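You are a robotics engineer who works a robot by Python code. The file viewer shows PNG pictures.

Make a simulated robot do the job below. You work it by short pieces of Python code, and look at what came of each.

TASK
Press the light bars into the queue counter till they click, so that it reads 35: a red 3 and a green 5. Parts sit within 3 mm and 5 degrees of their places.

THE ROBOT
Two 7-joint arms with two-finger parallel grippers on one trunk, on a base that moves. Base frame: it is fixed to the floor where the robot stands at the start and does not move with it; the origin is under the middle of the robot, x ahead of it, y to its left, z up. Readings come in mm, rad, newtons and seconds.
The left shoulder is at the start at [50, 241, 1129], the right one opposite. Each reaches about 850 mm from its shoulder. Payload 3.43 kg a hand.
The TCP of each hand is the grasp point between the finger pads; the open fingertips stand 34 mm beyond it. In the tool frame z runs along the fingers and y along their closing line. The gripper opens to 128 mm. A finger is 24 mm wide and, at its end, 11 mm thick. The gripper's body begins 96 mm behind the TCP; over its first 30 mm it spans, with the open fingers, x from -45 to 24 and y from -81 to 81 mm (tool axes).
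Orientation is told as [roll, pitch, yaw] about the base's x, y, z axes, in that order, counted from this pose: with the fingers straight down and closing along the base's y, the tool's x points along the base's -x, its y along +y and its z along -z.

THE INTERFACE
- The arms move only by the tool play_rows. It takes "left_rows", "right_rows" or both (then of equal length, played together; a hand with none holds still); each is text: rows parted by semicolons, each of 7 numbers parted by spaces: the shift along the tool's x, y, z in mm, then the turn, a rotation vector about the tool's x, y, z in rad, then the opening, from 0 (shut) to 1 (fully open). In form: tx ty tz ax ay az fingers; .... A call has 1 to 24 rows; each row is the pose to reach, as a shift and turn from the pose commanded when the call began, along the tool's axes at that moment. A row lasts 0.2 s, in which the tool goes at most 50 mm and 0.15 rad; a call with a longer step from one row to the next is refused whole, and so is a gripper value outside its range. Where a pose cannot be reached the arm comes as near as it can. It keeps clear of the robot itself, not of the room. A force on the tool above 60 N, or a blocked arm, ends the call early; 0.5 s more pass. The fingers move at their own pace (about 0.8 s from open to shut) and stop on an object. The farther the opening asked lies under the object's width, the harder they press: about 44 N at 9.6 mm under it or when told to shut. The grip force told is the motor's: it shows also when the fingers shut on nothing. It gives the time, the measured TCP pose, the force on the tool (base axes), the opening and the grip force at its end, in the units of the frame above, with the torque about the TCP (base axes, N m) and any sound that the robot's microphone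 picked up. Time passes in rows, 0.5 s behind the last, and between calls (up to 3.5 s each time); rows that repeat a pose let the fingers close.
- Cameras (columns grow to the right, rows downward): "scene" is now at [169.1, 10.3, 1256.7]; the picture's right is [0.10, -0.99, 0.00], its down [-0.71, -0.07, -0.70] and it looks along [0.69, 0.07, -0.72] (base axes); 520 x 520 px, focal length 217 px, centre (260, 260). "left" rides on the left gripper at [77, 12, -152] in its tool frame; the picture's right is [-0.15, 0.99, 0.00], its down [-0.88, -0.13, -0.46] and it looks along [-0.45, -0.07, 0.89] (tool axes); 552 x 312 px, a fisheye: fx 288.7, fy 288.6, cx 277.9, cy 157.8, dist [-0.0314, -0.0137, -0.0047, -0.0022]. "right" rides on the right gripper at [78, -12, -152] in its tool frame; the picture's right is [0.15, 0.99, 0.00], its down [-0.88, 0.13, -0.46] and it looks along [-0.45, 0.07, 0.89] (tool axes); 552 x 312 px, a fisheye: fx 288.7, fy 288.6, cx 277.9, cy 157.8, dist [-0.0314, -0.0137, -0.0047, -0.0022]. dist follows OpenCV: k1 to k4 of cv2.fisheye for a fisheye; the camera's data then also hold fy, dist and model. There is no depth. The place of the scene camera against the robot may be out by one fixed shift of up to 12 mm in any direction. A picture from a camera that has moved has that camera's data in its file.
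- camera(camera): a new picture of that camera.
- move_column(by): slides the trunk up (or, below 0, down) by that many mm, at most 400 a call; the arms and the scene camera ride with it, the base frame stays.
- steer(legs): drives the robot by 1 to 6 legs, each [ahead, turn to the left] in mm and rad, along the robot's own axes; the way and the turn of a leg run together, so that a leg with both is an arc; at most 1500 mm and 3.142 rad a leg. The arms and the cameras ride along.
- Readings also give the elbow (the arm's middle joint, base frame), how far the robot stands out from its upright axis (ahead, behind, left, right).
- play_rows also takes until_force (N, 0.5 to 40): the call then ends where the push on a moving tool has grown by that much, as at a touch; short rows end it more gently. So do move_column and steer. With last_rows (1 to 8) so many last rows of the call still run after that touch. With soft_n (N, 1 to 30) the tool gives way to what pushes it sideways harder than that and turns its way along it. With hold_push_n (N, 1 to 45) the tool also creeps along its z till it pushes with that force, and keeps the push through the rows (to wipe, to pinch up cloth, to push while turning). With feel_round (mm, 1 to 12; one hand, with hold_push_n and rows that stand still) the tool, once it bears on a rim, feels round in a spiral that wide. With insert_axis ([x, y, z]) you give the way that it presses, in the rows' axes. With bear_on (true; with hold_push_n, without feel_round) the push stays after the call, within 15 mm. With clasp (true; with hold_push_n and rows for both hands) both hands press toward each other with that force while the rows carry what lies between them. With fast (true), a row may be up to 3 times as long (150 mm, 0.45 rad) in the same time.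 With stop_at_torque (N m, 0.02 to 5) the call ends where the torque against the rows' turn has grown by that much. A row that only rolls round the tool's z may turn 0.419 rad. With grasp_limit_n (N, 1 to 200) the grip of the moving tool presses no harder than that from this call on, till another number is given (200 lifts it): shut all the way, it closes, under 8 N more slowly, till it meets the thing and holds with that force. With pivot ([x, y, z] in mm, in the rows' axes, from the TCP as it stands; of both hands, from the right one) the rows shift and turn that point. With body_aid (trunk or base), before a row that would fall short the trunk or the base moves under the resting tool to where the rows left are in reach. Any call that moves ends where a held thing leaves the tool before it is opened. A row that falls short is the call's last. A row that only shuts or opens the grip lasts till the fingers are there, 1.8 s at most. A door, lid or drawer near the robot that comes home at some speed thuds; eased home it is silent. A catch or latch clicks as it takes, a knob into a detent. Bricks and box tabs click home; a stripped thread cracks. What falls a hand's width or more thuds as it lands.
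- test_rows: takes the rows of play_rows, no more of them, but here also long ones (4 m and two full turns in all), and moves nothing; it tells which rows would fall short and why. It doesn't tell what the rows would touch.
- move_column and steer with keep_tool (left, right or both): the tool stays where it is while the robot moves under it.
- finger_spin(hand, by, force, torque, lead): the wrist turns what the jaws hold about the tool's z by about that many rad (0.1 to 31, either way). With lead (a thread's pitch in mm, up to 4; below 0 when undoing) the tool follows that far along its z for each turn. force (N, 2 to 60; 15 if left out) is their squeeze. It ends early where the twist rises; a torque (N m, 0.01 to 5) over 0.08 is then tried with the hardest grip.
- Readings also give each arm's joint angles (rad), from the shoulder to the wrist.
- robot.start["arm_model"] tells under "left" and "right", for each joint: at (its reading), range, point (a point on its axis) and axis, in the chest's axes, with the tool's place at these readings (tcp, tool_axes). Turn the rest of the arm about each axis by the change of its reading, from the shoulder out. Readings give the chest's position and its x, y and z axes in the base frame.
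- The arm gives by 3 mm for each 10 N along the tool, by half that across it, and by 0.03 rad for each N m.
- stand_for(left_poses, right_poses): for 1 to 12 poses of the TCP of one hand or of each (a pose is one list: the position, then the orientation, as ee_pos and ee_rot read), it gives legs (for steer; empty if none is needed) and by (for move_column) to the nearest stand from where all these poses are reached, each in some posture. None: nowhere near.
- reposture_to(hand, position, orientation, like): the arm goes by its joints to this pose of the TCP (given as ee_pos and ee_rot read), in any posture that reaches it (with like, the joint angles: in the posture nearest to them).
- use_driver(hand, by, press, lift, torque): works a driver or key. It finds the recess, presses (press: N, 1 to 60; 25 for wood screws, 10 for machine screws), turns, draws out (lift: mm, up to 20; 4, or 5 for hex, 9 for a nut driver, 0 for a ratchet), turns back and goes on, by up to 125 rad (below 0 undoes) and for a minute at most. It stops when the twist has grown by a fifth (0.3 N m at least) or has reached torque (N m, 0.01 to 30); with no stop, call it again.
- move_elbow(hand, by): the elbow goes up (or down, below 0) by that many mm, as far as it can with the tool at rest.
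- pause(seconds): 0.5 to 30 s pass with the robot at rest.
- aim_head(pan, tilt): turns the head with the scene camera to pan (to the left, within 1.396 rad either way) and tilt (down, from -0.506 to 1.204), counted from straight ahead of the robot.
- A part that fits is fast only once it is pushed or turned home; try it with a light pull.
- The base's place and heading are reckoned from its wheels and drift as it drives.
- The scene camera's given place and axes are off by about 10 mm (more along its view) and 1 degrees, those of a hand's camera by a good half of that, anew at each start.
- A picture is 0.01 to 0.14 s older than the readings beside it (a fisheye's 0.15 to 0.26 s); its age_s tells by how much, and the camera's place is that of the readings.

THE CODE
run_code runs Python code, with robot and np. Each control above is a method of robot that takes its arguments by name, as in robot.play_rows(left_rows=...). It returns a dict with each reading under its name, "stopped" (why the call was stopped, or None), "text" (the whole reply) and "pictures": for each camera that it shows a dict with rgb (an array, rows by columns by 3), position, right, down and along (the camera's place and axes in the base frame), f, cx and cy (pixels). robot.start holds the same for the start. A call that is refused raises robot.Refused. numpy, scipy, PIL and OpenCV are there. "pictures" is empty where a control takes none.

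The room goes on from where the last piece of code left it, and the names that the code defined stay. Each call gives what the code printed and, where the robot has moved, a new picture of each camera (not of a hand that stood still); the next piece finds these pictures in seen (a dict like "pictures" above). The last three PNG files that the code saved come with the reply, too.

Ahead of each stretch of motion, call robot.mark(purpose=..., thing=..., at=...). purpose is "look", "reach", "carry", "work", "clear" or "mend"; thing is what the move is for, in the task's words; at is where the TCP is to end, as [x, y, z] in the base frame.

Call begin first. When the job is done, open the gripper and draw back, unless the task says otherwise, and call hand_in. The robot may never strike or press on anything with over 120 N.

Request:
begin()

```text
The code runs in /workdir/runs/start0.
t: 0.0
left_ee_pos: [395.0, 195.0, 1081.2]
left_ee_rot: [-0.002, 0.0, 0.002]
left_ft_force: [0.1, 0.1, -0.1]
left_moment: [-0.03, 0.02, -0.04]
left_width: 127.8
left_grasp_force: 0.0
left_joint angles: [1.784, 0.757, -1.21, 1.868, -1.251, 1.998, -1.932]
left_elbow: [282.2, 441.6, 1186.0]
right_ee_pos: [480.6, -167.1, 1022.1]
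right_ee_rot: [0.001, 0.001, 0.0]
right_ft_force: [0.2, -0.4, 0.5]
right_moment: [0.02, 0.01, 0.03]
right_width: 127.8
right_grasp_force: 0.0
right_joint angles: [1.593, 0.578, -1.192, 1.597, -1.539, 1.962, -2.114]
right_elbow: [318.3, -398.4, 1141.6]
trunk travel left (down, up): [-301.0, 100.0]
robot x, y, heading: [0.5, 0.0, 0.001]
stands out: [526.0, 280.0, 509.0, 466.0]
chest position: [0.1, 0.3, 1128.3]
chest axes: [[1.0, 0.0, 0.0], [0.0, 1.0, 0.0], [0.0, 0.0, 1.0]]
head pan, tilt: [0.103, 0.798]
at 0 s; pictures: scene, right, left
```

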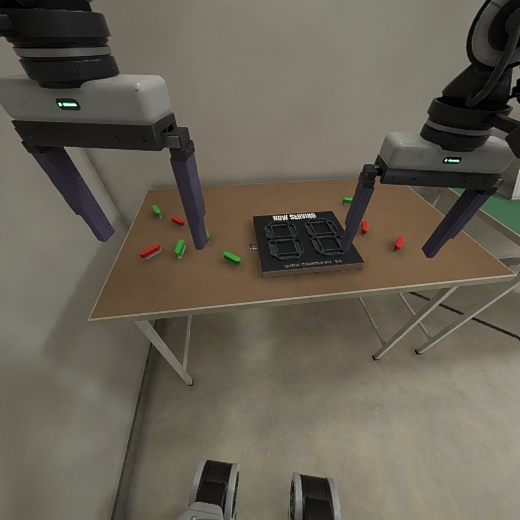

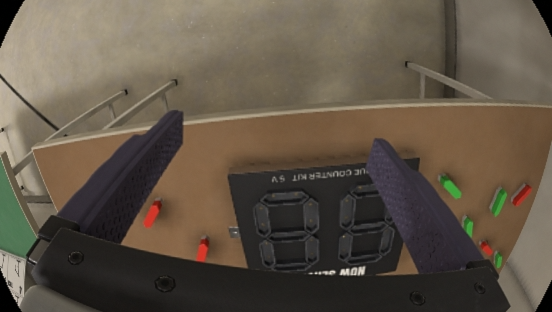

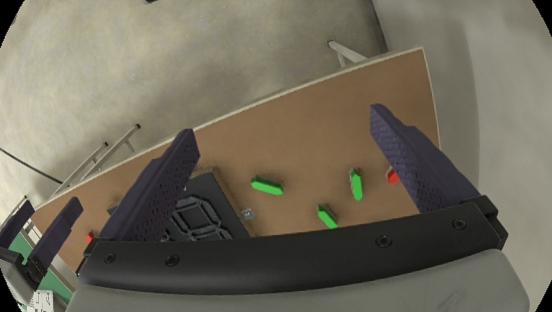

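```python
import cv2, os, json
from PIL import Image
print(os.getcwd())
S=robot.start
print(S.keys())
for k,v in S['pictures'].items():
    print(k,{a:b for a,b in v.items() if a!='rgb'})
print(S['arm_model'])
def save(img,name,scale=1,crop=None):
    if crop: img=img[crop[1]:crop[3],crop[0]:crop[2]]
    im=cv2.resize(img,None,fx=scale,fy=scale,interpolation=cv2.INTER_CUBIC)
    Image.fromarray(im).save(name)
save(S['pictures']['scene']['rgb'],'a.png',4,(120,170,420,300))
save(S['pictures']['right']['rgb'],'b.png',3)
save(S['pictures']['left']['rgb'],'c.png',3)
print([m for m in dir(robot) if not m.startswith('_')])
```

```text
/workdir/runs/start0
dict_keys(['stopped', 'text', 't', 'left_ee_pos', 'left_ee_rot', 'left_ft_force', 'left_moment', 'left_width', 'left_grasp_force', 'left_joint angles', 'left_elbow', 'right_ee_pos', 'right_ee_rot', 'right_ft_force', 'right_moment', 'right_width', 'right_grasp_force', 'right_joint angles', 'right_elbow', 'trunk travel left (down, up)', 'robot x, y, heading', 'stands out', 'chest position', 'chest axes', 'head pan, tilt', 'pictures', 'arm_model'])
scene {'position': array([ 169.1,   10.3, 1256.7]), 'right': array([ 0.1029, -0.9947,  0.    ]), 'down': array([-0.7125, -0.0737, -0.6978]), 'along': array([ 0.6941,  0.0718, -0.7163]), 'f': 217.0, 'cx': 260.0, 'cy': 260.0, 'age_s': 0.106}
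right {'position': array([ 400.8, -178.7, 1175.1]), 'right': array([-1.462e-01,  9.892e-01, -1.000e-04]), 'down': array([0.8804, 0.1302, 0.4562]), 'along': array([ 0.4513,  0.0666, -0.89  ]), 'f': 288.7, 'cx': 277.9, 'cy': 157.8, 'fy': 288.6, 'dist': array([-0.0314, -0.0137, -0.0047, -0.0022]), 'model': 'fisheye', 'age_s': 0.234}
left {'position': array([ 317.9,  204.6, 1232.7]), 'right': array([1.464e-01, 9.892e-01, 5.000e-04]), 'down': array([ 0.8799, -0.1305,  0.457 ]), 'along': array([ 0.4521, -0.0666, -0.8895]), 'f': 288.7, 'cx': 277.9, 'cy': 157.8, 'fy': 288.6, 'dist': array([-0.0314, -0.0137, -0.0047, -0.0022]), 'model': 'fisheye', 'age_s': 0.172}
{'left': {'at': [1.78285, 0.758, -1.20969, 1.86663, -1.2507, 1.99858, -1.93278], 'range': [[-1.15192, 2.96706], [-0.40143, 2.56563], [-2.56563, 2.56563], [0.03491, 2.51327], [-2.86234, 2.86234], [-2.00713, 2.00713], [-3.00197, 3.00197]], 'point': [[50.0, 176.7, 0.0], [50.0, 241.1, 0.0], [116.0, 305.1, 14.2], [281.2, 440.7, 57.0], [329.0, 368.2, 102.6], [395.0, 194.7, 187.3], [395.0, 194.7, 132.3]], 'axis': [[0.0, -1.0, 0.0], [-0.2105, 0.0, 0.9776], [-0.71, -0.6874, -0.1529], [0.4343, -0.2565, -0.8635], [-0.3232, 0.8504, -0.4152], [0.9347, 0.3553, 0.0002], [-0.0003, 0.0003, 1.0]], 'slides': [False, False, False, False, False, False, False], 'tcp': [395.0, 194.7, -48.7], 'tool_axes': [[-1.0, -0.0013, -0.0003], [-0.0013, 1.0, -0.0003], [0.0003, -0.0003, -1.0]]}, 'right': {'at': [1.59366, 0.57788, -1.19119, 1.59663, -1.53938, 1.9621, -2.1129], 'range': [[-1.15192, 2.96706], [-0.40143, 2.56563], [-2.56563, 2.56563], [0.03491, 2.51327], [-2.86234, 2.86234], [-2.00713, 2.00713], [-3.00197, 3.00197]], 'point': [[50.0, -176.8, 0.0], [50.0, -241.2, 0.0], [127.9, -292.0, 1.8], [319.6, -394.9, 13.6], [382.4, -329.4, 50.8], [479.7, -167.9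, 128.6], [479.7, -167.9, 73.6]], 'axis': [[0.0, -1.0, 0.0], [0.0229, 0.0, -0.9997], [0.8374, -0.5463, 0.0192], [-0.2236, -0.3103, 0.924], [0.477, 0.7918, 0.3814], [-0.8566, 0.516, 0.0001], [-0.0001, 0.0, -1.0]], 'slides': [False, False, False, False, False, False, False], 'tcp': [479.7, -167.9, -107.4], 'tool_axes': [[-1.0, 0.0001, 0.0001], [0.0001, 1.0, 0.0], [-0.0001, 0.0, -1.0]]}}
['Refused', 'start']
at 0 s; pictures: a.png, b.png, c.png
```

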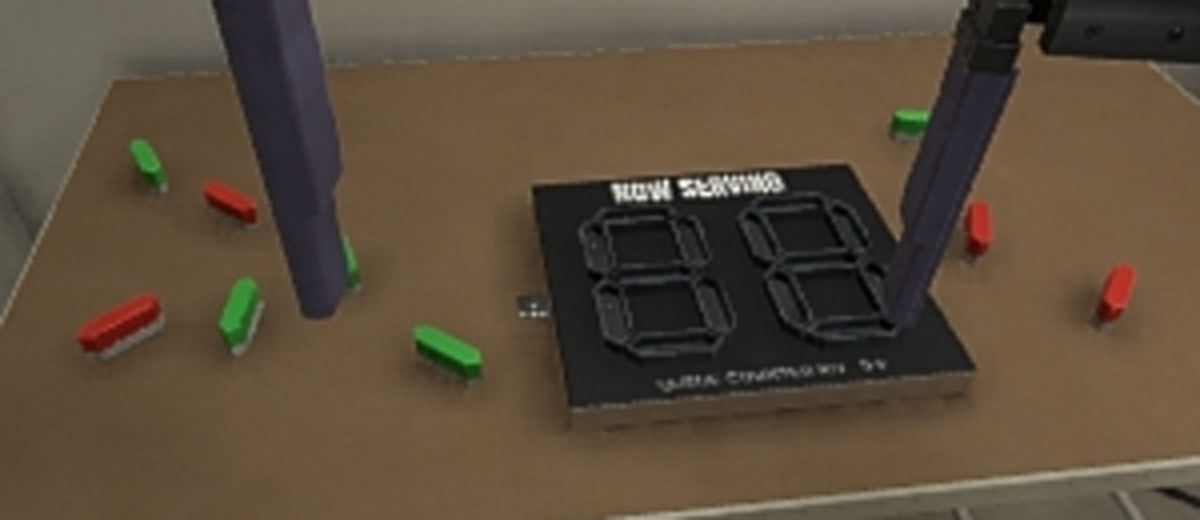

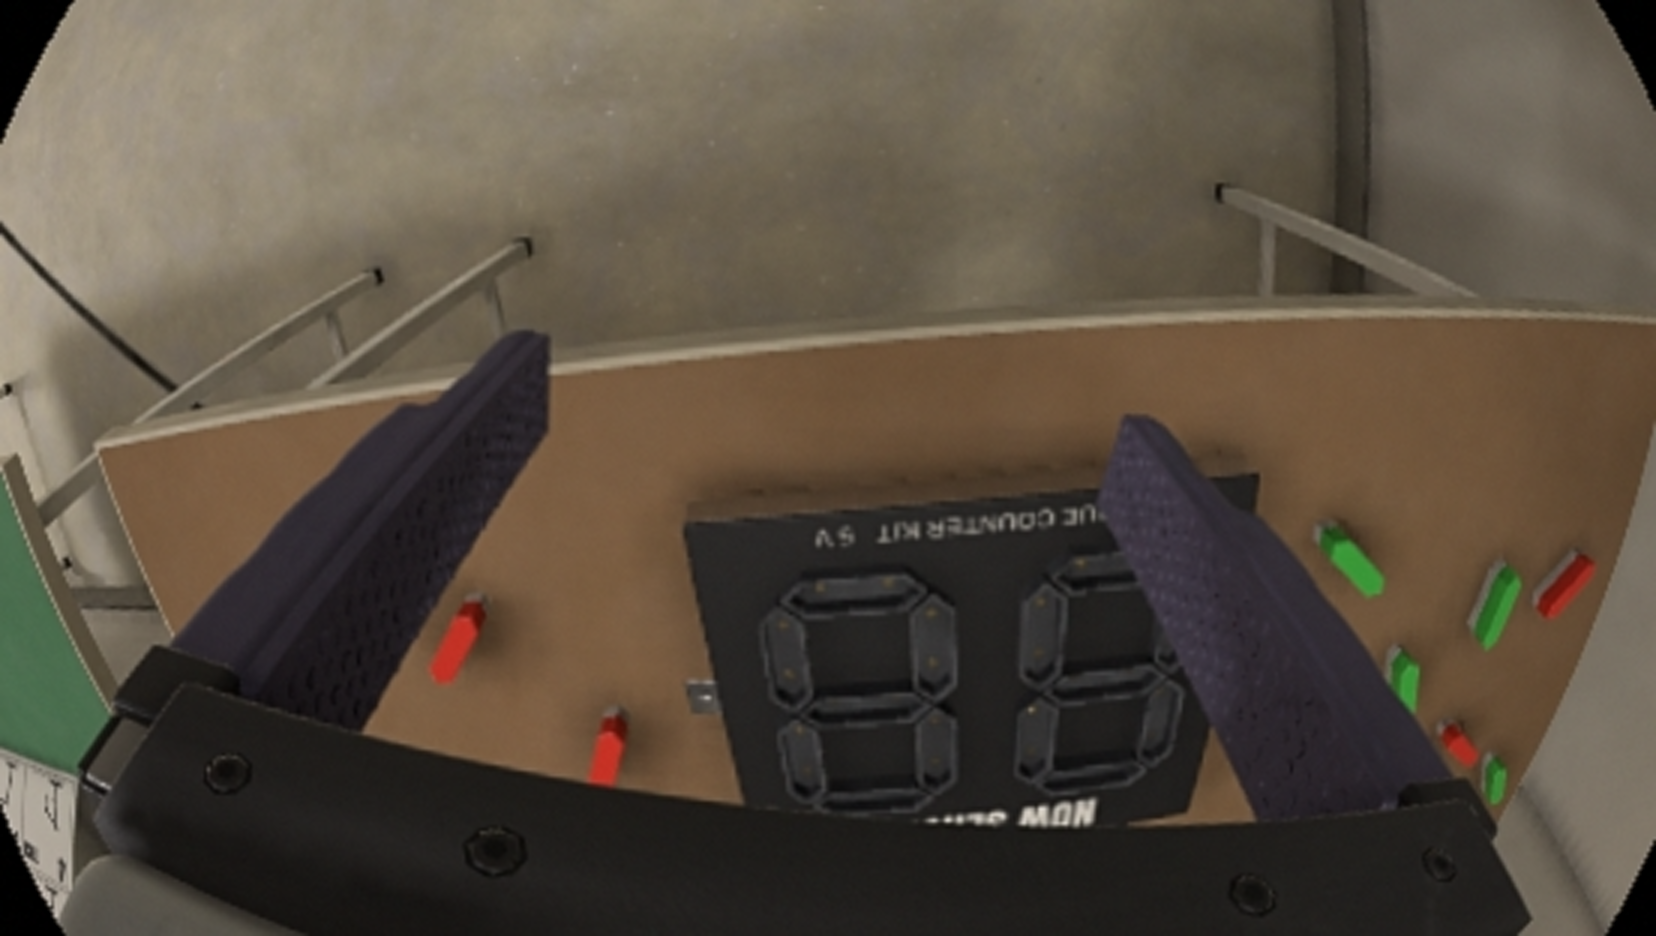

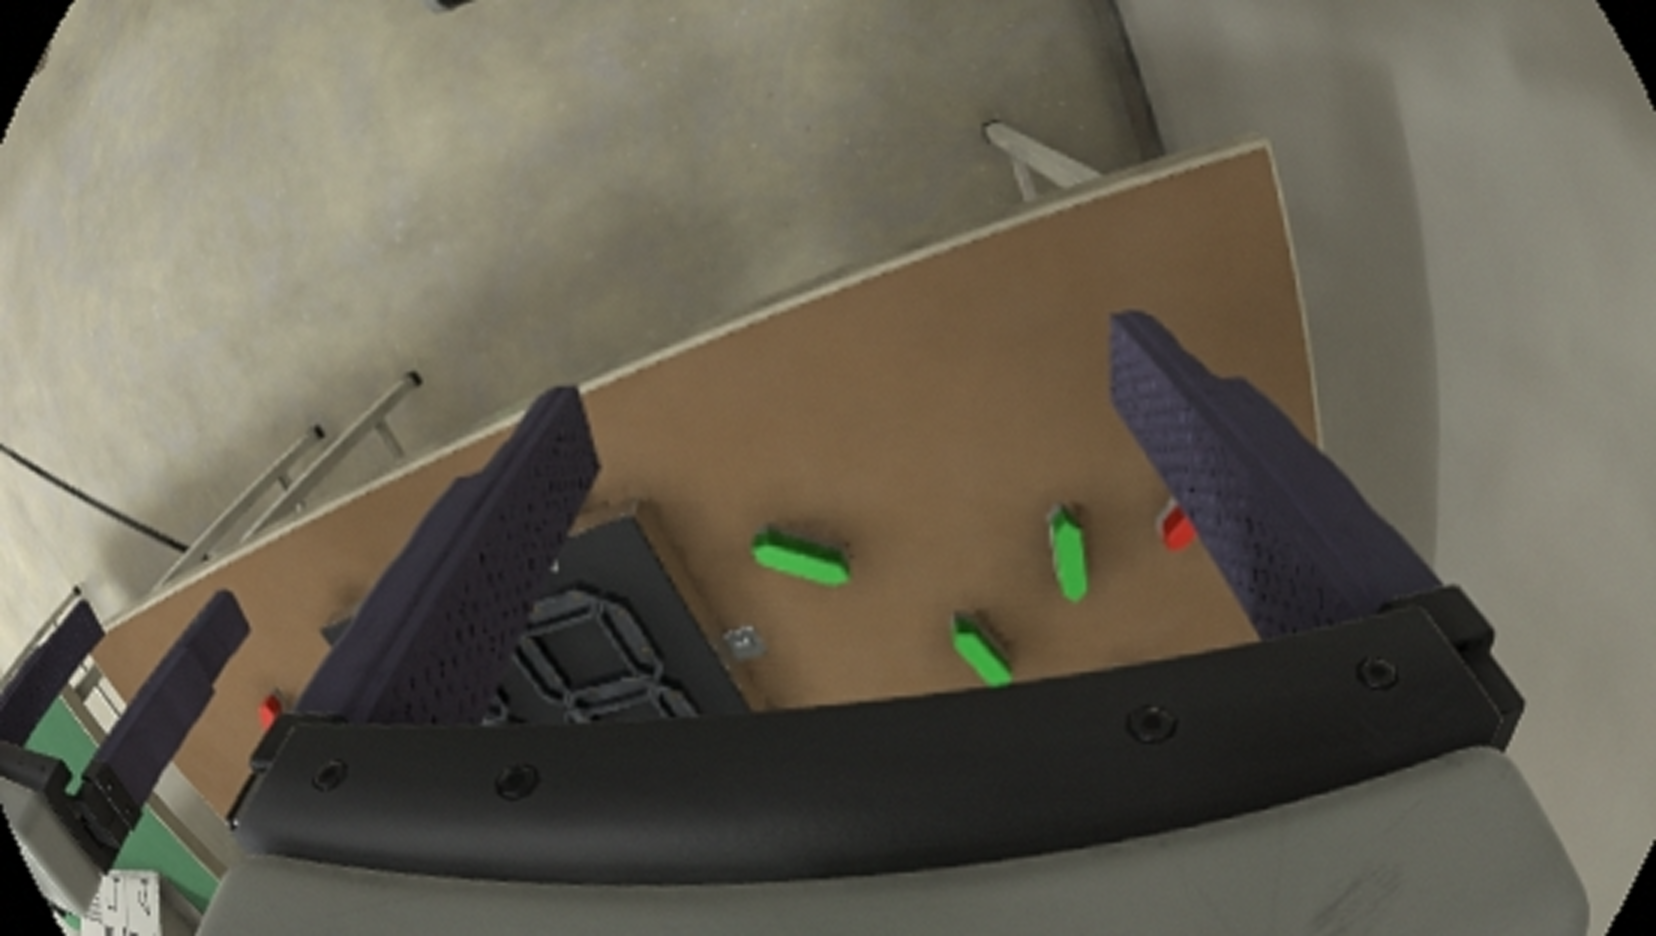

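```python
from scipy.spatial.transform import Rotation as Rot
from scipy.optimize import least_squares
def camR(p): 
    M=np.array([p['right'],p['down'],p['along']],float).T
    u,s,vt=np.linalg.svd(M); return u@vt
def ray_c(p,uv):
    uv=np.atleast_2d(np.array(uv,float))
    x=(uv[:,0]-p['cx'])/p['f']; y=(uv[:,1]-p['cy'])/p.get('fy',p['f'])
    if p.get('model')=='fisheye':
        rd=np.hypot(x,y); th=rd.copy(); k=p['dist']
        for i in range(15):
            f=th*(1+k[0]*th**2+k[1]*th**4+k[2]*th**6+k[3]*th**8)-rd
            df=1+3*k[0]*th**2+5*k[1]*th**4+7*k[2]*th**6+9*k[3]*th**8
            th=th-f/df
        s=np.sin(th)/np.maximum(rd,1e-9)
        d=np.c_[x*s,y*s,np.cos(th)]
    else:
        d=np.c_[x,y,np.ones_like(x)]; d/=np.linalg.norm(d,axis=1)[:,None]
    return d
def ray(p,uv): return ray_c(p,uv)@camR(p).T
def proj_c(p,c):
    if p.get('model')=='fisheye':
        r=np.hypot(c[:,0],c[:,1]); th=np.arctan2(r,c[:,2]); k=p['dist']
        td=th*(1+k[0]*th**2+k[1]*th**4+k[2]*th**6+k[3]*th**8)
        s=td/np.maximum(r,1e-9)
        return np.c_[p['cx']+p['f']*c[:,0]*s,p['cy']+p['fy']*c[:,1]*s]
    return np.c_[p['cx']+p['f']*c[:,0]/c[:,2],p['cy']+p['f']*c[:,1]/c[:,2]]
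def proj(p,X):
    X=np.atleast_2d(np.array(X,float)); return proj_c(p,(X-p['position'])@camR(p))
def onz(p,uv,z):
    d=ray(p,uv); t=(z-p['position'][2])/d[:,2]; return p['position']+d*t[:,None]
def tri(obs):
    A=np.zeros((3,3));b=np.zeros(3)
    for p,uv in obs:
        d=ray(p,uv)[0]; M=np.eye(3)-np.outer(d,d); A+=M; b+=M@p['position']
    X=np.linalg.solve(A,b)
    return X.round(1),[ (proj(p,X)[0]-uv).round(1) for p,uv in obs]
P0=S['pictures']; sc,rc,lc=P0['scene'],P0['right'],P0['left']
def a(u,v): return np.array([120+(u+.5)/4-.5,170+(v+.5)/4-.5])
def b(u,v): return np.array([(u+.5)/3-.5,(v+.5)/3-.5])
print('FL corner',tri([(sc,a(570,408)),(rc,b(1258,474)),(lc,b(636,516))]))
print('FR corner',tri([(sc,a(975,370)),(rc,b(684,522))]))
print('g1',tri([(sc,a(448,346)),(rc,b(1354,562)),(lc,b(800,563))]))
print('g2',tri([(sc,a(238,305)),(rc,b(1502,606)),(lc,b(1071,560))]))
print('screw',tri([(sc,a(533,306)),(lc,b(743,642))]))
print('table FL',tri([(sc,np.array([89,319])),(lc,b(1268,143))]))
print('table FR',tri([(sc,np.array([516,275])),(rc,b(98,445))]))
print('r far right',tri([(sc,a(1117,286)),(rc,b(455,648))]))
save(sc['rgb'],'a.png',8,(240,195,380,285))
save(rc['rgb'],'b.png',6,(215,145,435,290))
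save(sc['rgb'],'c.png',8,(130,190,260,280))
```

```text
FL corner (array([544.2,  52.8, 822.1]), [array([-3.5,  0.8]), array([-2., -3.]), array([-3. ,  4.6])])
FR corner (array([ 601.8, -221.1,  837. ]), [array([-1.4, -1.5]), array([-2.1, -3.3])])
g1 (array([586.6, 140.8, 825.9]), [array([-2.6,  1.6]), array([-0.8, -1.8]), array([-2.5,  5.1])])
g2 (array([604.4, 295.5, 832.7]), [array([-1.9,  1.9]), array([ 0.1, -1. ]), array([-1.9,  5. ])])
screw (array([662.2,  89.3, 795.3]), [array([-1.8,  2.6]), array([-2.1,  4.5])])
table FL (array([374.4, 425.5, 809.2]), [array([-1.5,  0.6]), array([-1.1,  1.3])])
table FR (array([ 671. , -710.2,  755. ]), [array([-1.8,  0.1]), array([-1.2, -0.2])])
r far right (array([ 700. , -343.8,  838.3]), [array([-1.5, -1.5]), array([-2., -3.])])
at 0 s; pictures: a.png, b.png, c.png
```

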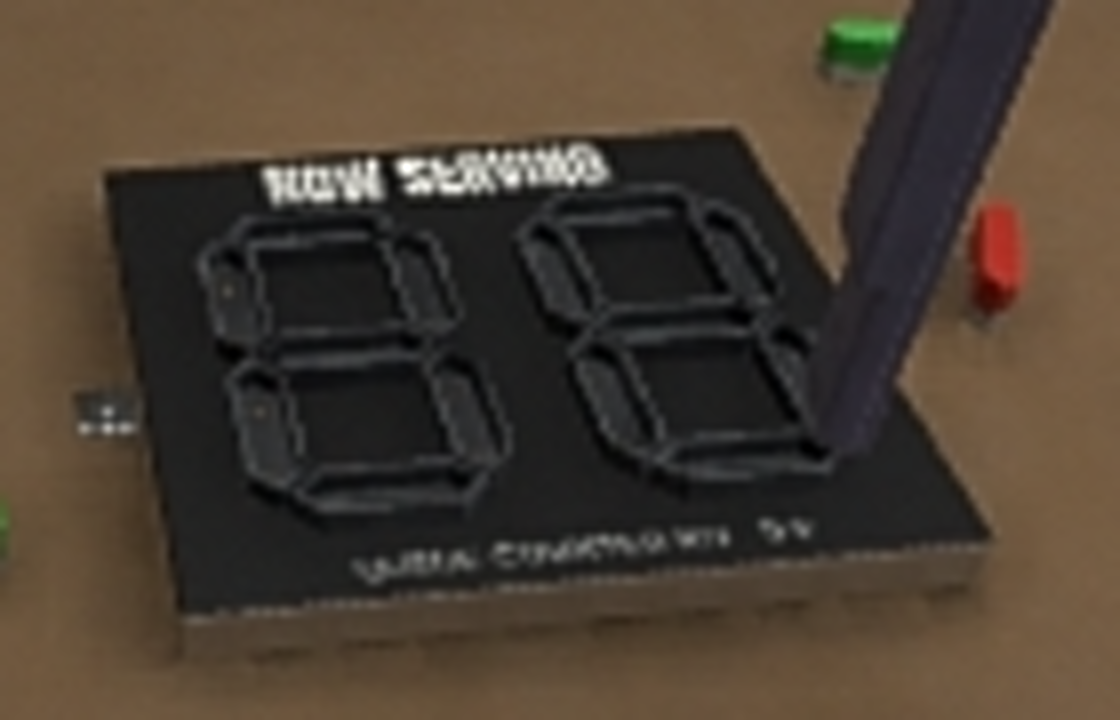

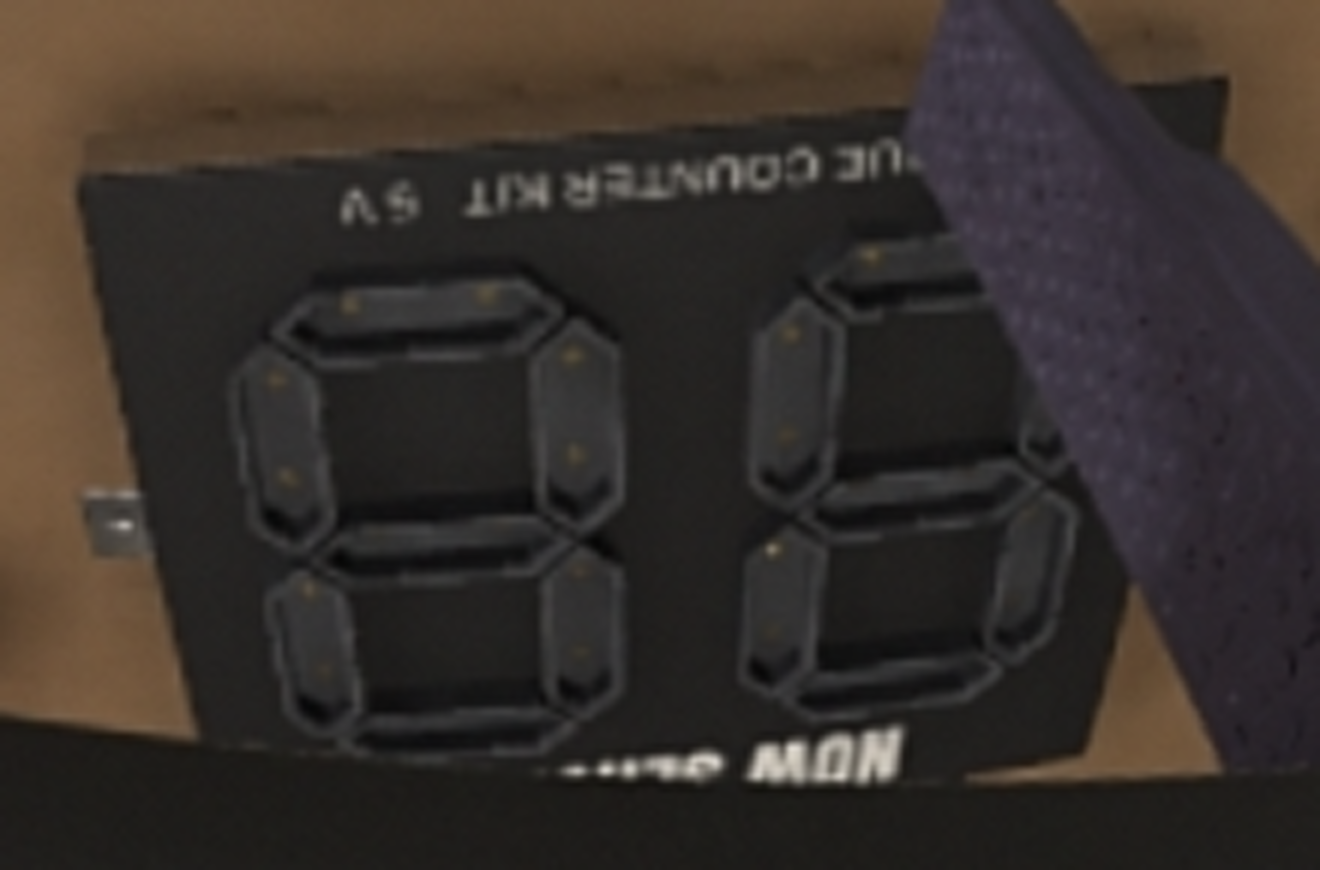

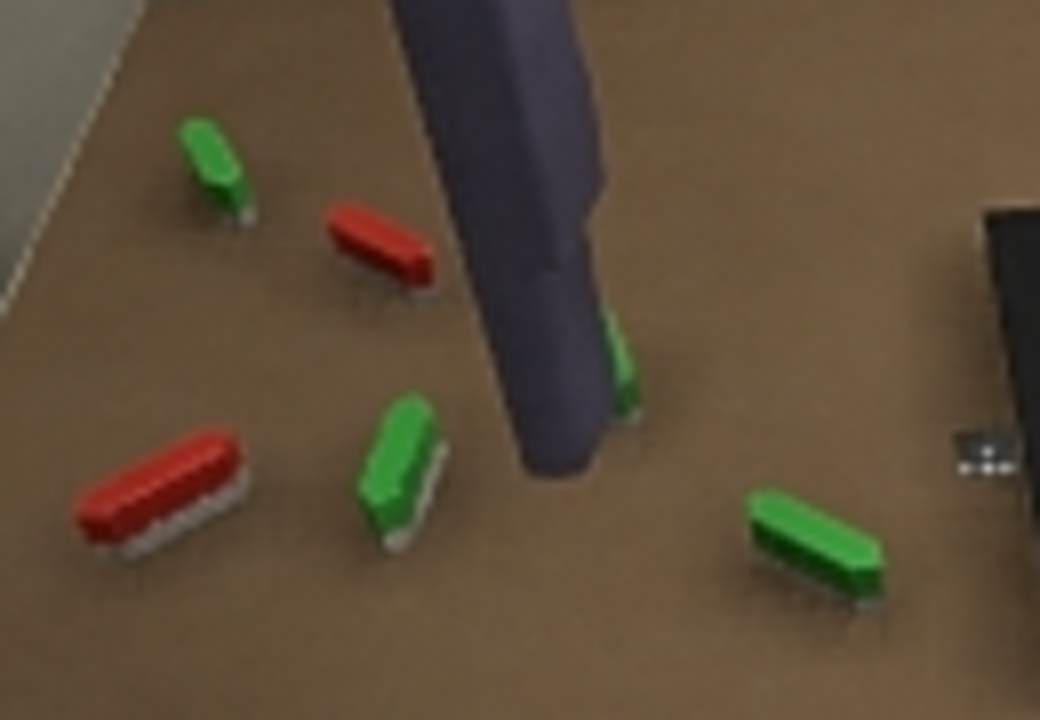

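```python
def c8(u,v): return np.array([130+(u+.5)/8-.5,190+(v+.5)/8-.5])
def a8(u,v): return np.array([240+(u+.5)/8-.5,195+(v+.5)/8-.5])
z=822
bars0={'gA':(c8(188,120),c8(236,188)),'rA':(c8(332,208),c8(428,256)),'rB':(c8(82,518),c8(232,432)),'gB':(c8(372,505),c8(420,396)),'gC':(c8(752,494),c8(880,565)),
'rC':(a8(992,203),a8(1004,283)),'rD':(a(1124,266),a(1110,308))}
for k,(p,q) in bars0.items():
    A=onz(sc,[p,q],z); d=A[1]-A[0]; print(k,A.mean(0).round(),np.linalg.norm(d).round(),np.degrees(np.arctan2(d[1],d[0])).round()%180)
print('gE',onz(sc,[a8(825,35)],z))
print('gD',onz(lc,[b(957,632),b(1007,685)],z))
print('board',onz(sc,[a8(104,175),a8(738,128),a8(993,540),a8(182,620)],z).round())
print('table',onz(sc,[[89,319],[148,189],[400,178],[516,275]],800).round())
print('floor',onz(sc,[[190,384],[376,358],[418,351],[155,320],[110,519]],0).round())
print('wheel',onz(sc,[[222,462],[315,476]],150).round())
print('wall',onz(sc,[[84,150],[115,215]],800).round())
save(sc['rgb'],'a.png',2.5)
```

```text
gA [810. 457. 822.] 69.0 42.0
rA [759. 358. 822.] 62.0 61.0
rB [603. 382. 822.] 60.0 146.0
gB [625. 300. 822.] 61.0 4.0
gC [599. 137. 822.] 61.0 60.0
rC [ 788. -274.  822.] 57.0 172.0
rD [ 714. -360.  822.] 59.0 152.0
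gE [[ 949.80445366 -229.21822474  822.        ]]
gD [[642.82359107 230.99555436 822.        ]
 [691.6970167  260.19638282 822.        ]]
board [[ 798.  101.  822.]
 [ 864. -177.  822.]
 [ 612. -233.  822.]
 [ 547.   43.  822.]]
table [[ 380.  432.  800.]
 [ 987.  581.  800.]
 [1208. -537.  800.]
 [ 627. -651.  800.]]
floor [[ 455.  405.    0.]
 [ 690. -591.    0.]
 [ 755. -841.    0.]
 [ 787.  747.    0.]
 [ -15.  555.    0.]]
wheel [[ 179.  154.  150.]
 [ 178. -189.  150.]]
wall [[1393. 1164.  800.]
 [ 787.  611.  800.]]
at 0 s; pictures: a.png
```

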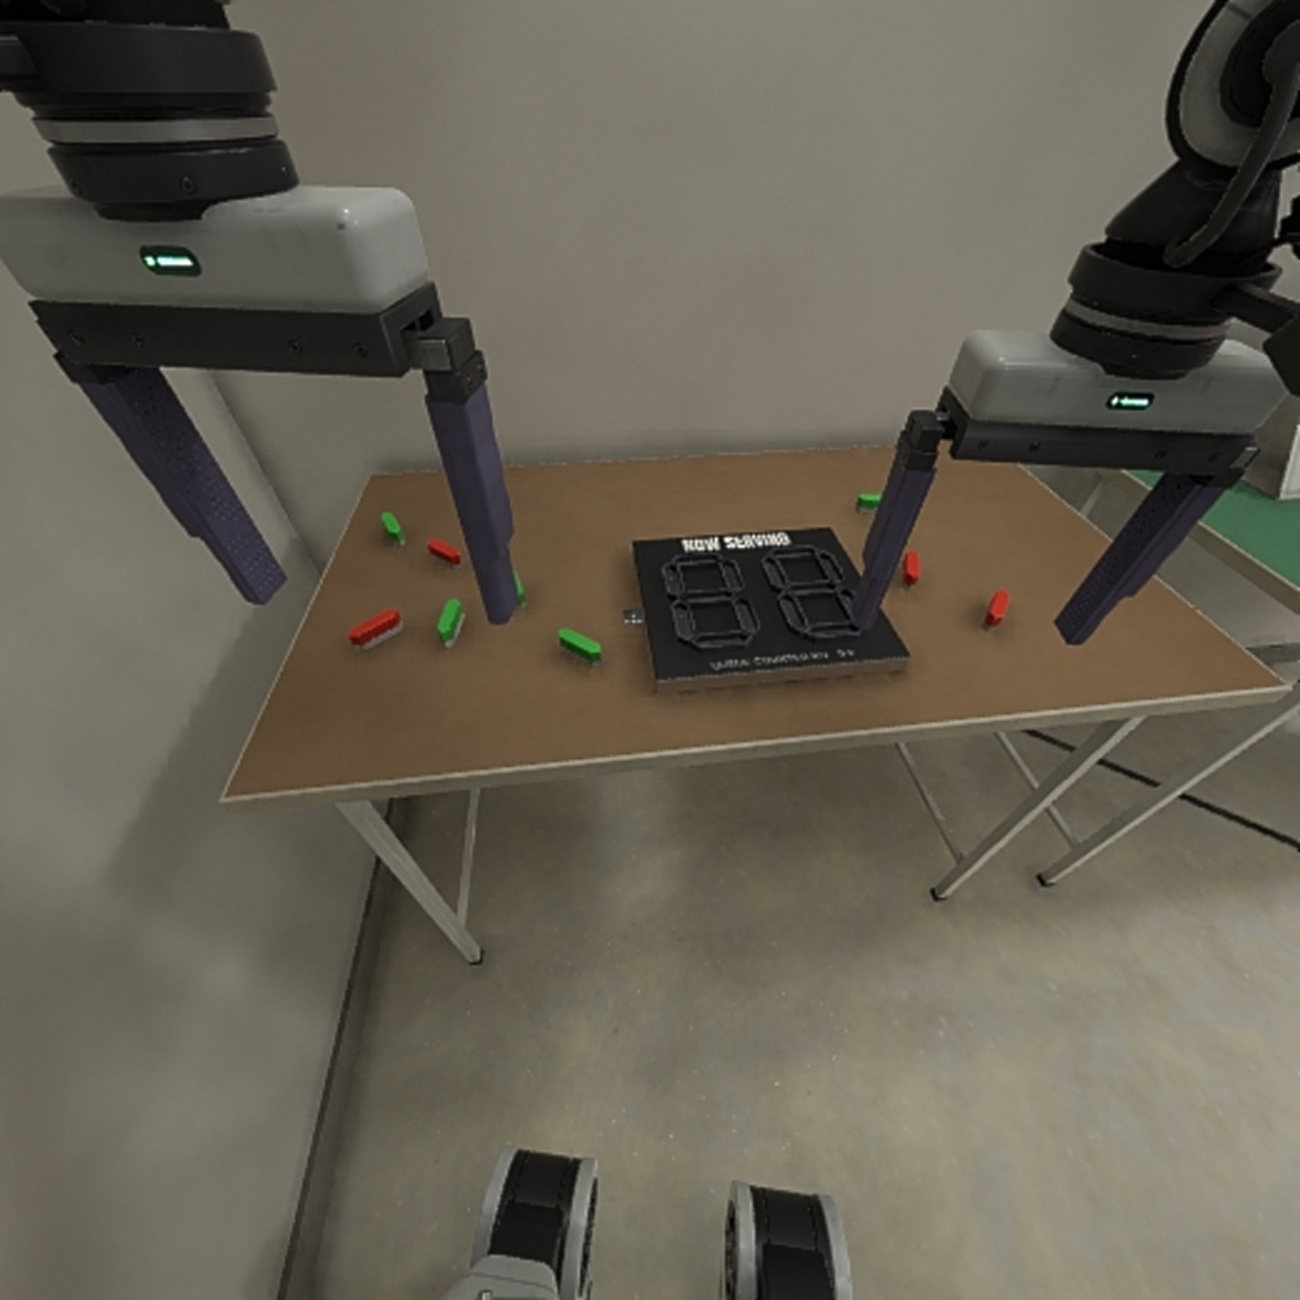

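```python
def ortho(p,z,c,half,res=1.0,ang=0.0):
    # picture up = direction ang (from +x), picture left = +90deg
    hu,hv=half
    us=np.arange(hu,-hu,-res); vs=np.arange(hv,-hv,-res)
    U,V=np.meshgrid(us,vs,indexing='ij')
    ca,sa=np.cos(ang),np.sin(ang)
    X=np.c_[(c[0]+U*ca-V*sa).ravel(),(c[1]+U*sa+V*ca).ravel(),np.full(U.size,z)]
    uv=proj(p,X).astype(np.float32).reshape(U.shape+(2,))
    return cv2.remap(p['rgb'],uv[...,0],uv[...,1],cv2.INTER_CUBIC)
A=ortho(sc,815,(780,-50),(350,600),1,np.radians(13))
B=ortho(rc,815,(780,-50),(350,600),1,np.radians(13))
save(np.vstack([A,B]),'a.png')
d=np.radians
zt=845
L=[[810,457,zt,0,0,d(42)],[759,358,zt,0,0,d(61)],[603,382,zt,0,0,d(-34)],[599,137,zt,0,0,d(60)],[790,-115,zt+20,0,0,d(103)],[660,-145,zt+20,0,0,d(103)],[700,-170,zt+20,0,0,d(13)],[760,15,zt+20,0,0,d(103)]]
Rr=[[955,-255,zt,0,0,d(-77)],[788,-274,zt,0,0,d(-8)],[714,-360,zt,0,0,d(-28)],[740,-25,zt+20,0,0,d(13)],[670,-40,zt+20,0,0,d(13)],[790,-115,zt+20,0,0,d(-77)]]
print(robot.stand_for(left_poses=L,right_poses=Rr)['text'])
print(robot.stand_for(left_poses=L)['text'])
print(robot.stand_for(right_poses=Rr)['text'])
```

```text
legs: [[0.0, -0.38], [403.9, 0.0], [0.0, 0.642]]
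by: 0.0
legs: [[0.0, -0.244], [309.2, 0.0], [0.0, -0.017]]
by: 100.0
legs: [[0.0, -0.38], [403.9, 0.0], [0.0, 0.642]]
by: 0.0
at 0 s; pictures: scene, a.png
```

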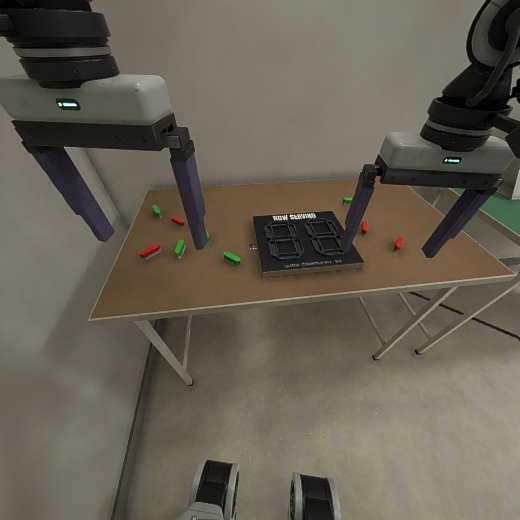

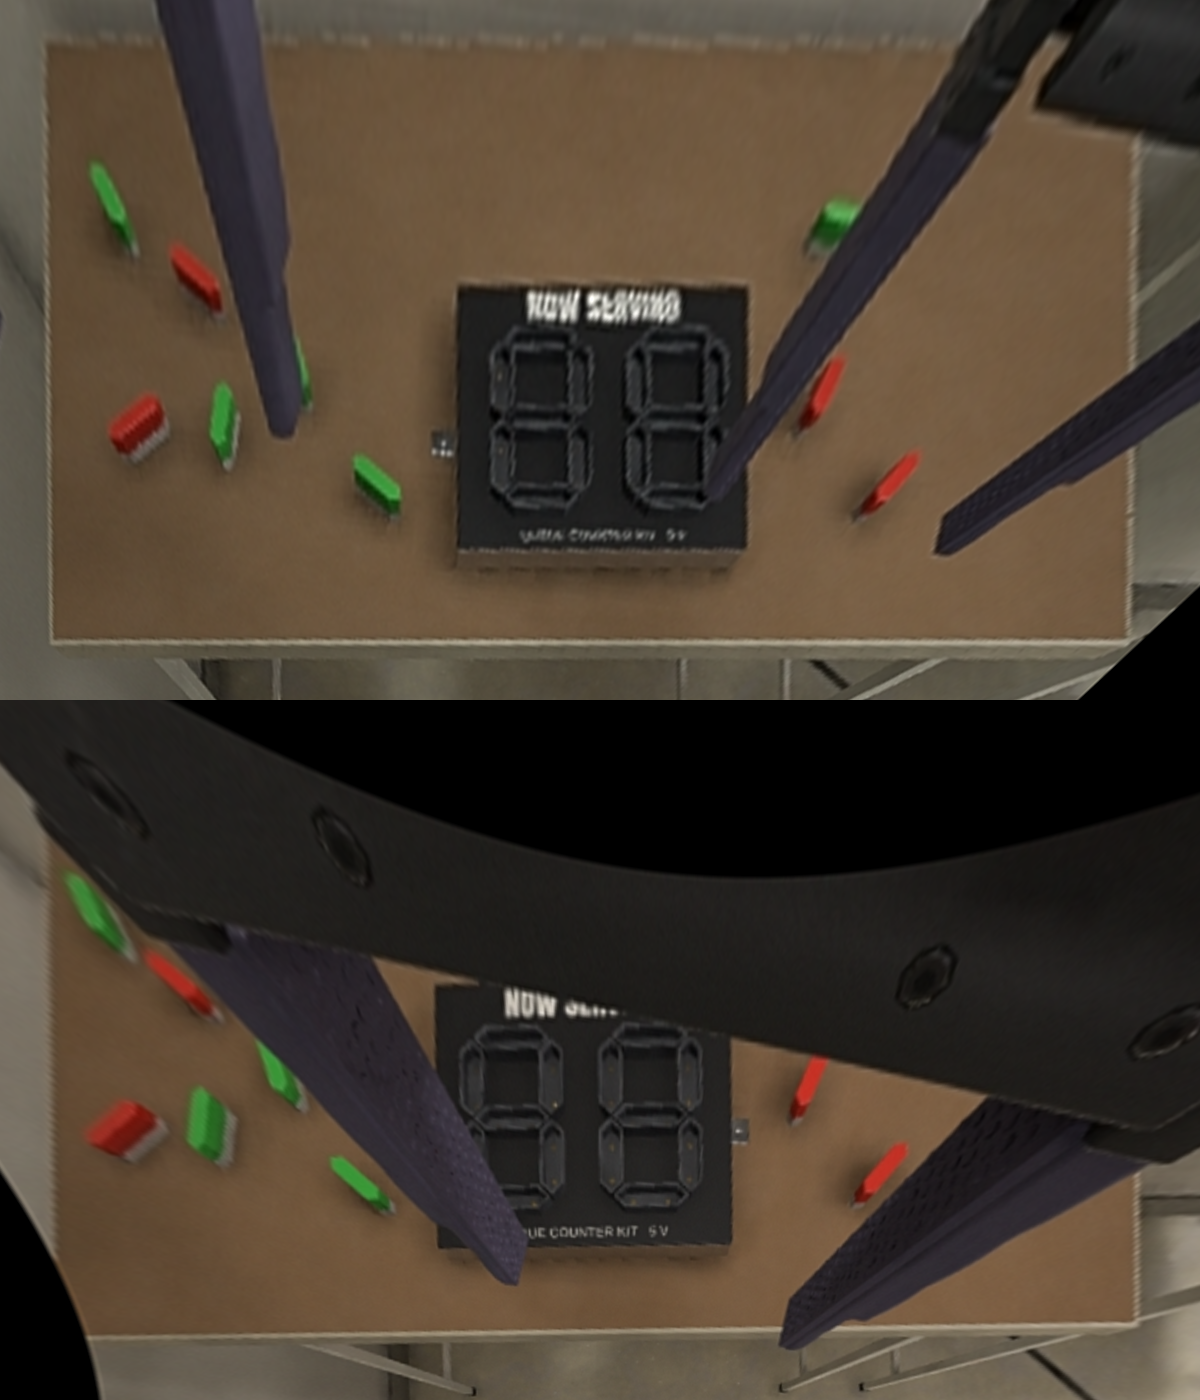

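```python
robot.mark(purpose="look",thing="the table's edge, the queue counter and the light bars",at=[395,195,1081])
r=robot.aim_head(pan=0.0,tilt=1.12)
print(r['text'])
```

```text
t: 1.2
left_ee_pos: [395.0, 195.0, 1081.2]
left_ee_rot: [-0.002, 0.0, 0.002]
left_ft_force: [0.3, -0.7, -0.8]
left_moment: [-0.01, 0.01, 0.02]
left_width: 127.8
left_grasp_force: 0.1
left_joint angles: [1.784, 0.757, -1.21, 1.868, -1.251, 1.998, -1.932]
left_elbow: [282.2, 441.6, 1186.0]
right_ee_pos: [480.6, -167.1, 1022.1]
right_ee_rot: [0.001, 0.001, 0.0]
right_ft_force: [-0.2, -0.2, -0.5]
right_moment: [-0.05, 0.03, 0.0]
right_width: 127.8
right_grasp_force: 0.0
right_joint angles: [1.593, 0.578, -1.192, 1.597, -1.539, 1.962, -2.114]
right_elbow: [318.3, -398.4, 1141.6]
trunk travel left (down, up): [-301.0, 100.0]
robot x, y, heading: [0.5, 0.0, 0.001]
stands out: [526.0, 280.0, 509.0, 466.0]
chest position: [0.1, 0.3, 1128.3]
chest axes: [[1.0, 0.0, 0.0], [0.0, 1.0, 0.0], [0.0, 0.0, 1.0]]
head pan, tilt: [0.0, 1.121]
at 1 s; pictures: scene
```

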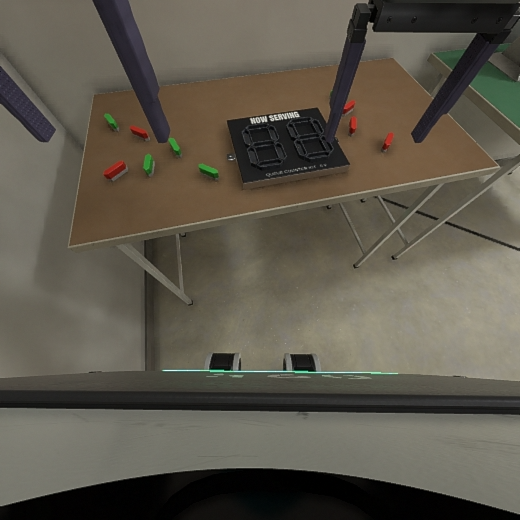

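```python
sc1=seen['scene']
print(sc1['position'], onz(sc1,[[349,106]],822))
robot.mark(purpose="reach",thing="a stand at the table that reaches the light bars and the queue counter",at=[697,192,1081])
r=robot.steer(legs=[[168,-0.43],[173,0.58]])
print(r['text'])
```

```text
[ 143.5   -0.  1228.6] [[ 883.13477569 -282.65226651  822.        ]]
t: 4.9
left_ee_pos: [696.0, 191.8, 1080.3]
left_ee_rot: [0.0, -0.001, 0.153]
left_ft_force: [-0.2, 0.1, 1.0]
left_moment: [-0.01, -0.03, -0.04]
left_width: 127.8
left_grasp_force: 0.1
left_joint angles: [1.782, 0.757, -1.208, 1.868, -1.25, 2.0, -1.932]
left_elbow: [547.4, 418.6, 1185.9]
right_ee_pos: [833.8, -153.0, 1021.9]
right_ee_rot: [0.0, 0.001, 0.153]
right_ft_force: [-0.2, -1.0, 0.1]
right_moment: [-0.02, -0.02, 0.0]
right_width: 127.8
right_grasp_force: 0.1
right_joint angles: [1.593, 0.578, -1.19, 1.597, -1.539, 1.963, -2.112]
right_elbow: [711.8, -400.8, 1141.7]
trunk travel left (down, up): [-301.0, 100.0]
robot x, y, heading: [335.8, -59.6, 0.151]
stands out: [526.0, 280.0, 509.0, 466.0]
chest position: [334.6, -59.4, 1129.4]
chest axes: [[0.9885, 0.1512, 0.0], [-0.1512, 0.9885, 0.0001], [0.0, -0.0001, 1.0]]
head pan, tilt: [0.0, 1.121]
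at 5 s; pictures: scene, right, left
```

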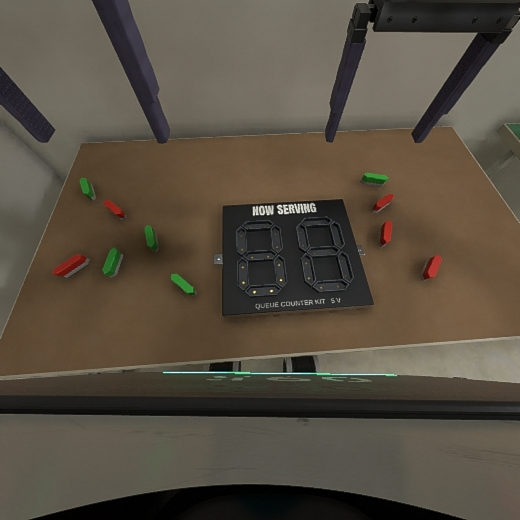

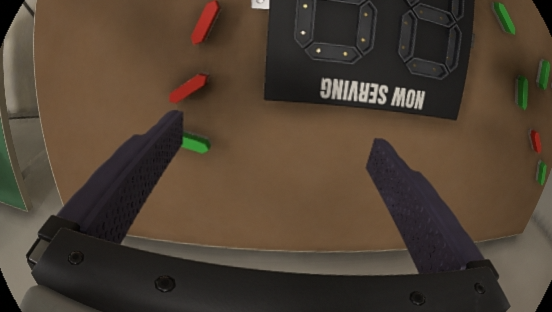

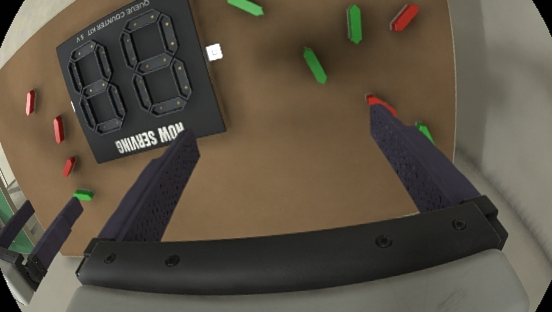

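```python
import time
last=r
def snap(cam,n=4):
    ims=[]
    for i in range(n):
        q=robot.camera(camera=cam); p=q['pictures'][cam]; ims.append(p['rgb'].astype(np.float32))
    p=dict(p); p['sd']=float(np.std(ims,axis=0).mean()); p['rgbf']=np.mean(ims,0); p['rgb']=np.round(p['rgbf']).astype(np.uint8)
    return p,q
t0=time.time()
V={}
for cam in ['scene','left','right']:
    V[cam+'1'],q=snap(cam); print(V[cam+'1']['sd'], {a_:b_ for a_,b_ in V[cam+'1'].items() if 'rgb' not in a_})
print(q['text'], time.time()-t0)
save(V['scene1']['rgb'],'a.png',4,(40,160,460,330))
save(V['left1']['rgb'],'b.png',3.5,(0,0,470,215))
save(V['right1']['rgb'],'c.png',4,(150,0,552,200))
```

```text
0.6013644933700562 {'position': array([ 476.3,  -38.1, 1228.6]), 'right': array([ 1.507e-01, -9.886e-01, -1.000e-04]), 'down': array([-0.8897, -0.1356, -0.4359]), 'along': array([ 0.4309,  0.0658, -0.9   ]), 'f': 217.0, 'cx': 260.0, 'cy': 260.0, 'age_s': 0.123, 'sd': 0.6013644933700562}
2.286090135574341 {'position': array([ 616.1,  191.6, 1233.2]), 'right': array([-0.0076,  1.    , -0.0012]), 'down': array([0.8899, 0.0074, 0.4561]), 'along': array([ 0.4561,  0.0023, -0.8899]), 'f': 288.7, 'cx': 277.9, 'cy': 157.8, 'fy': 288.6, 'dist': array([-0.0314, -0.0137, -0.0047, -0.0022]), 'model': 'fisheye', 'age_s': 0.189, 'sd': 2.286090135574341}
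4.1054487228393555 {'position': array([ 758.5, -175.8, 1174.1]), 'right': array([-0.2949,  0.9555, -0.0023]), 'down': array([0.85  , 0.2635, 0.4561]), 'along': array([ 0.4364,  0.1325, -0.8899]), 'f': 288.7, 'cx': 277.9, 'cy': 157.8, 'fy': 288.6, 'dist': array([-0.0314, -0.0137, -0.0047, -0.0022]), 'model': 'fisheye', 'age_s': 0.217, 'sd': 4.1054487228393555}
taken 3.8556175231933594
at 5 s; pictures: a.png, b.png, c.png
```

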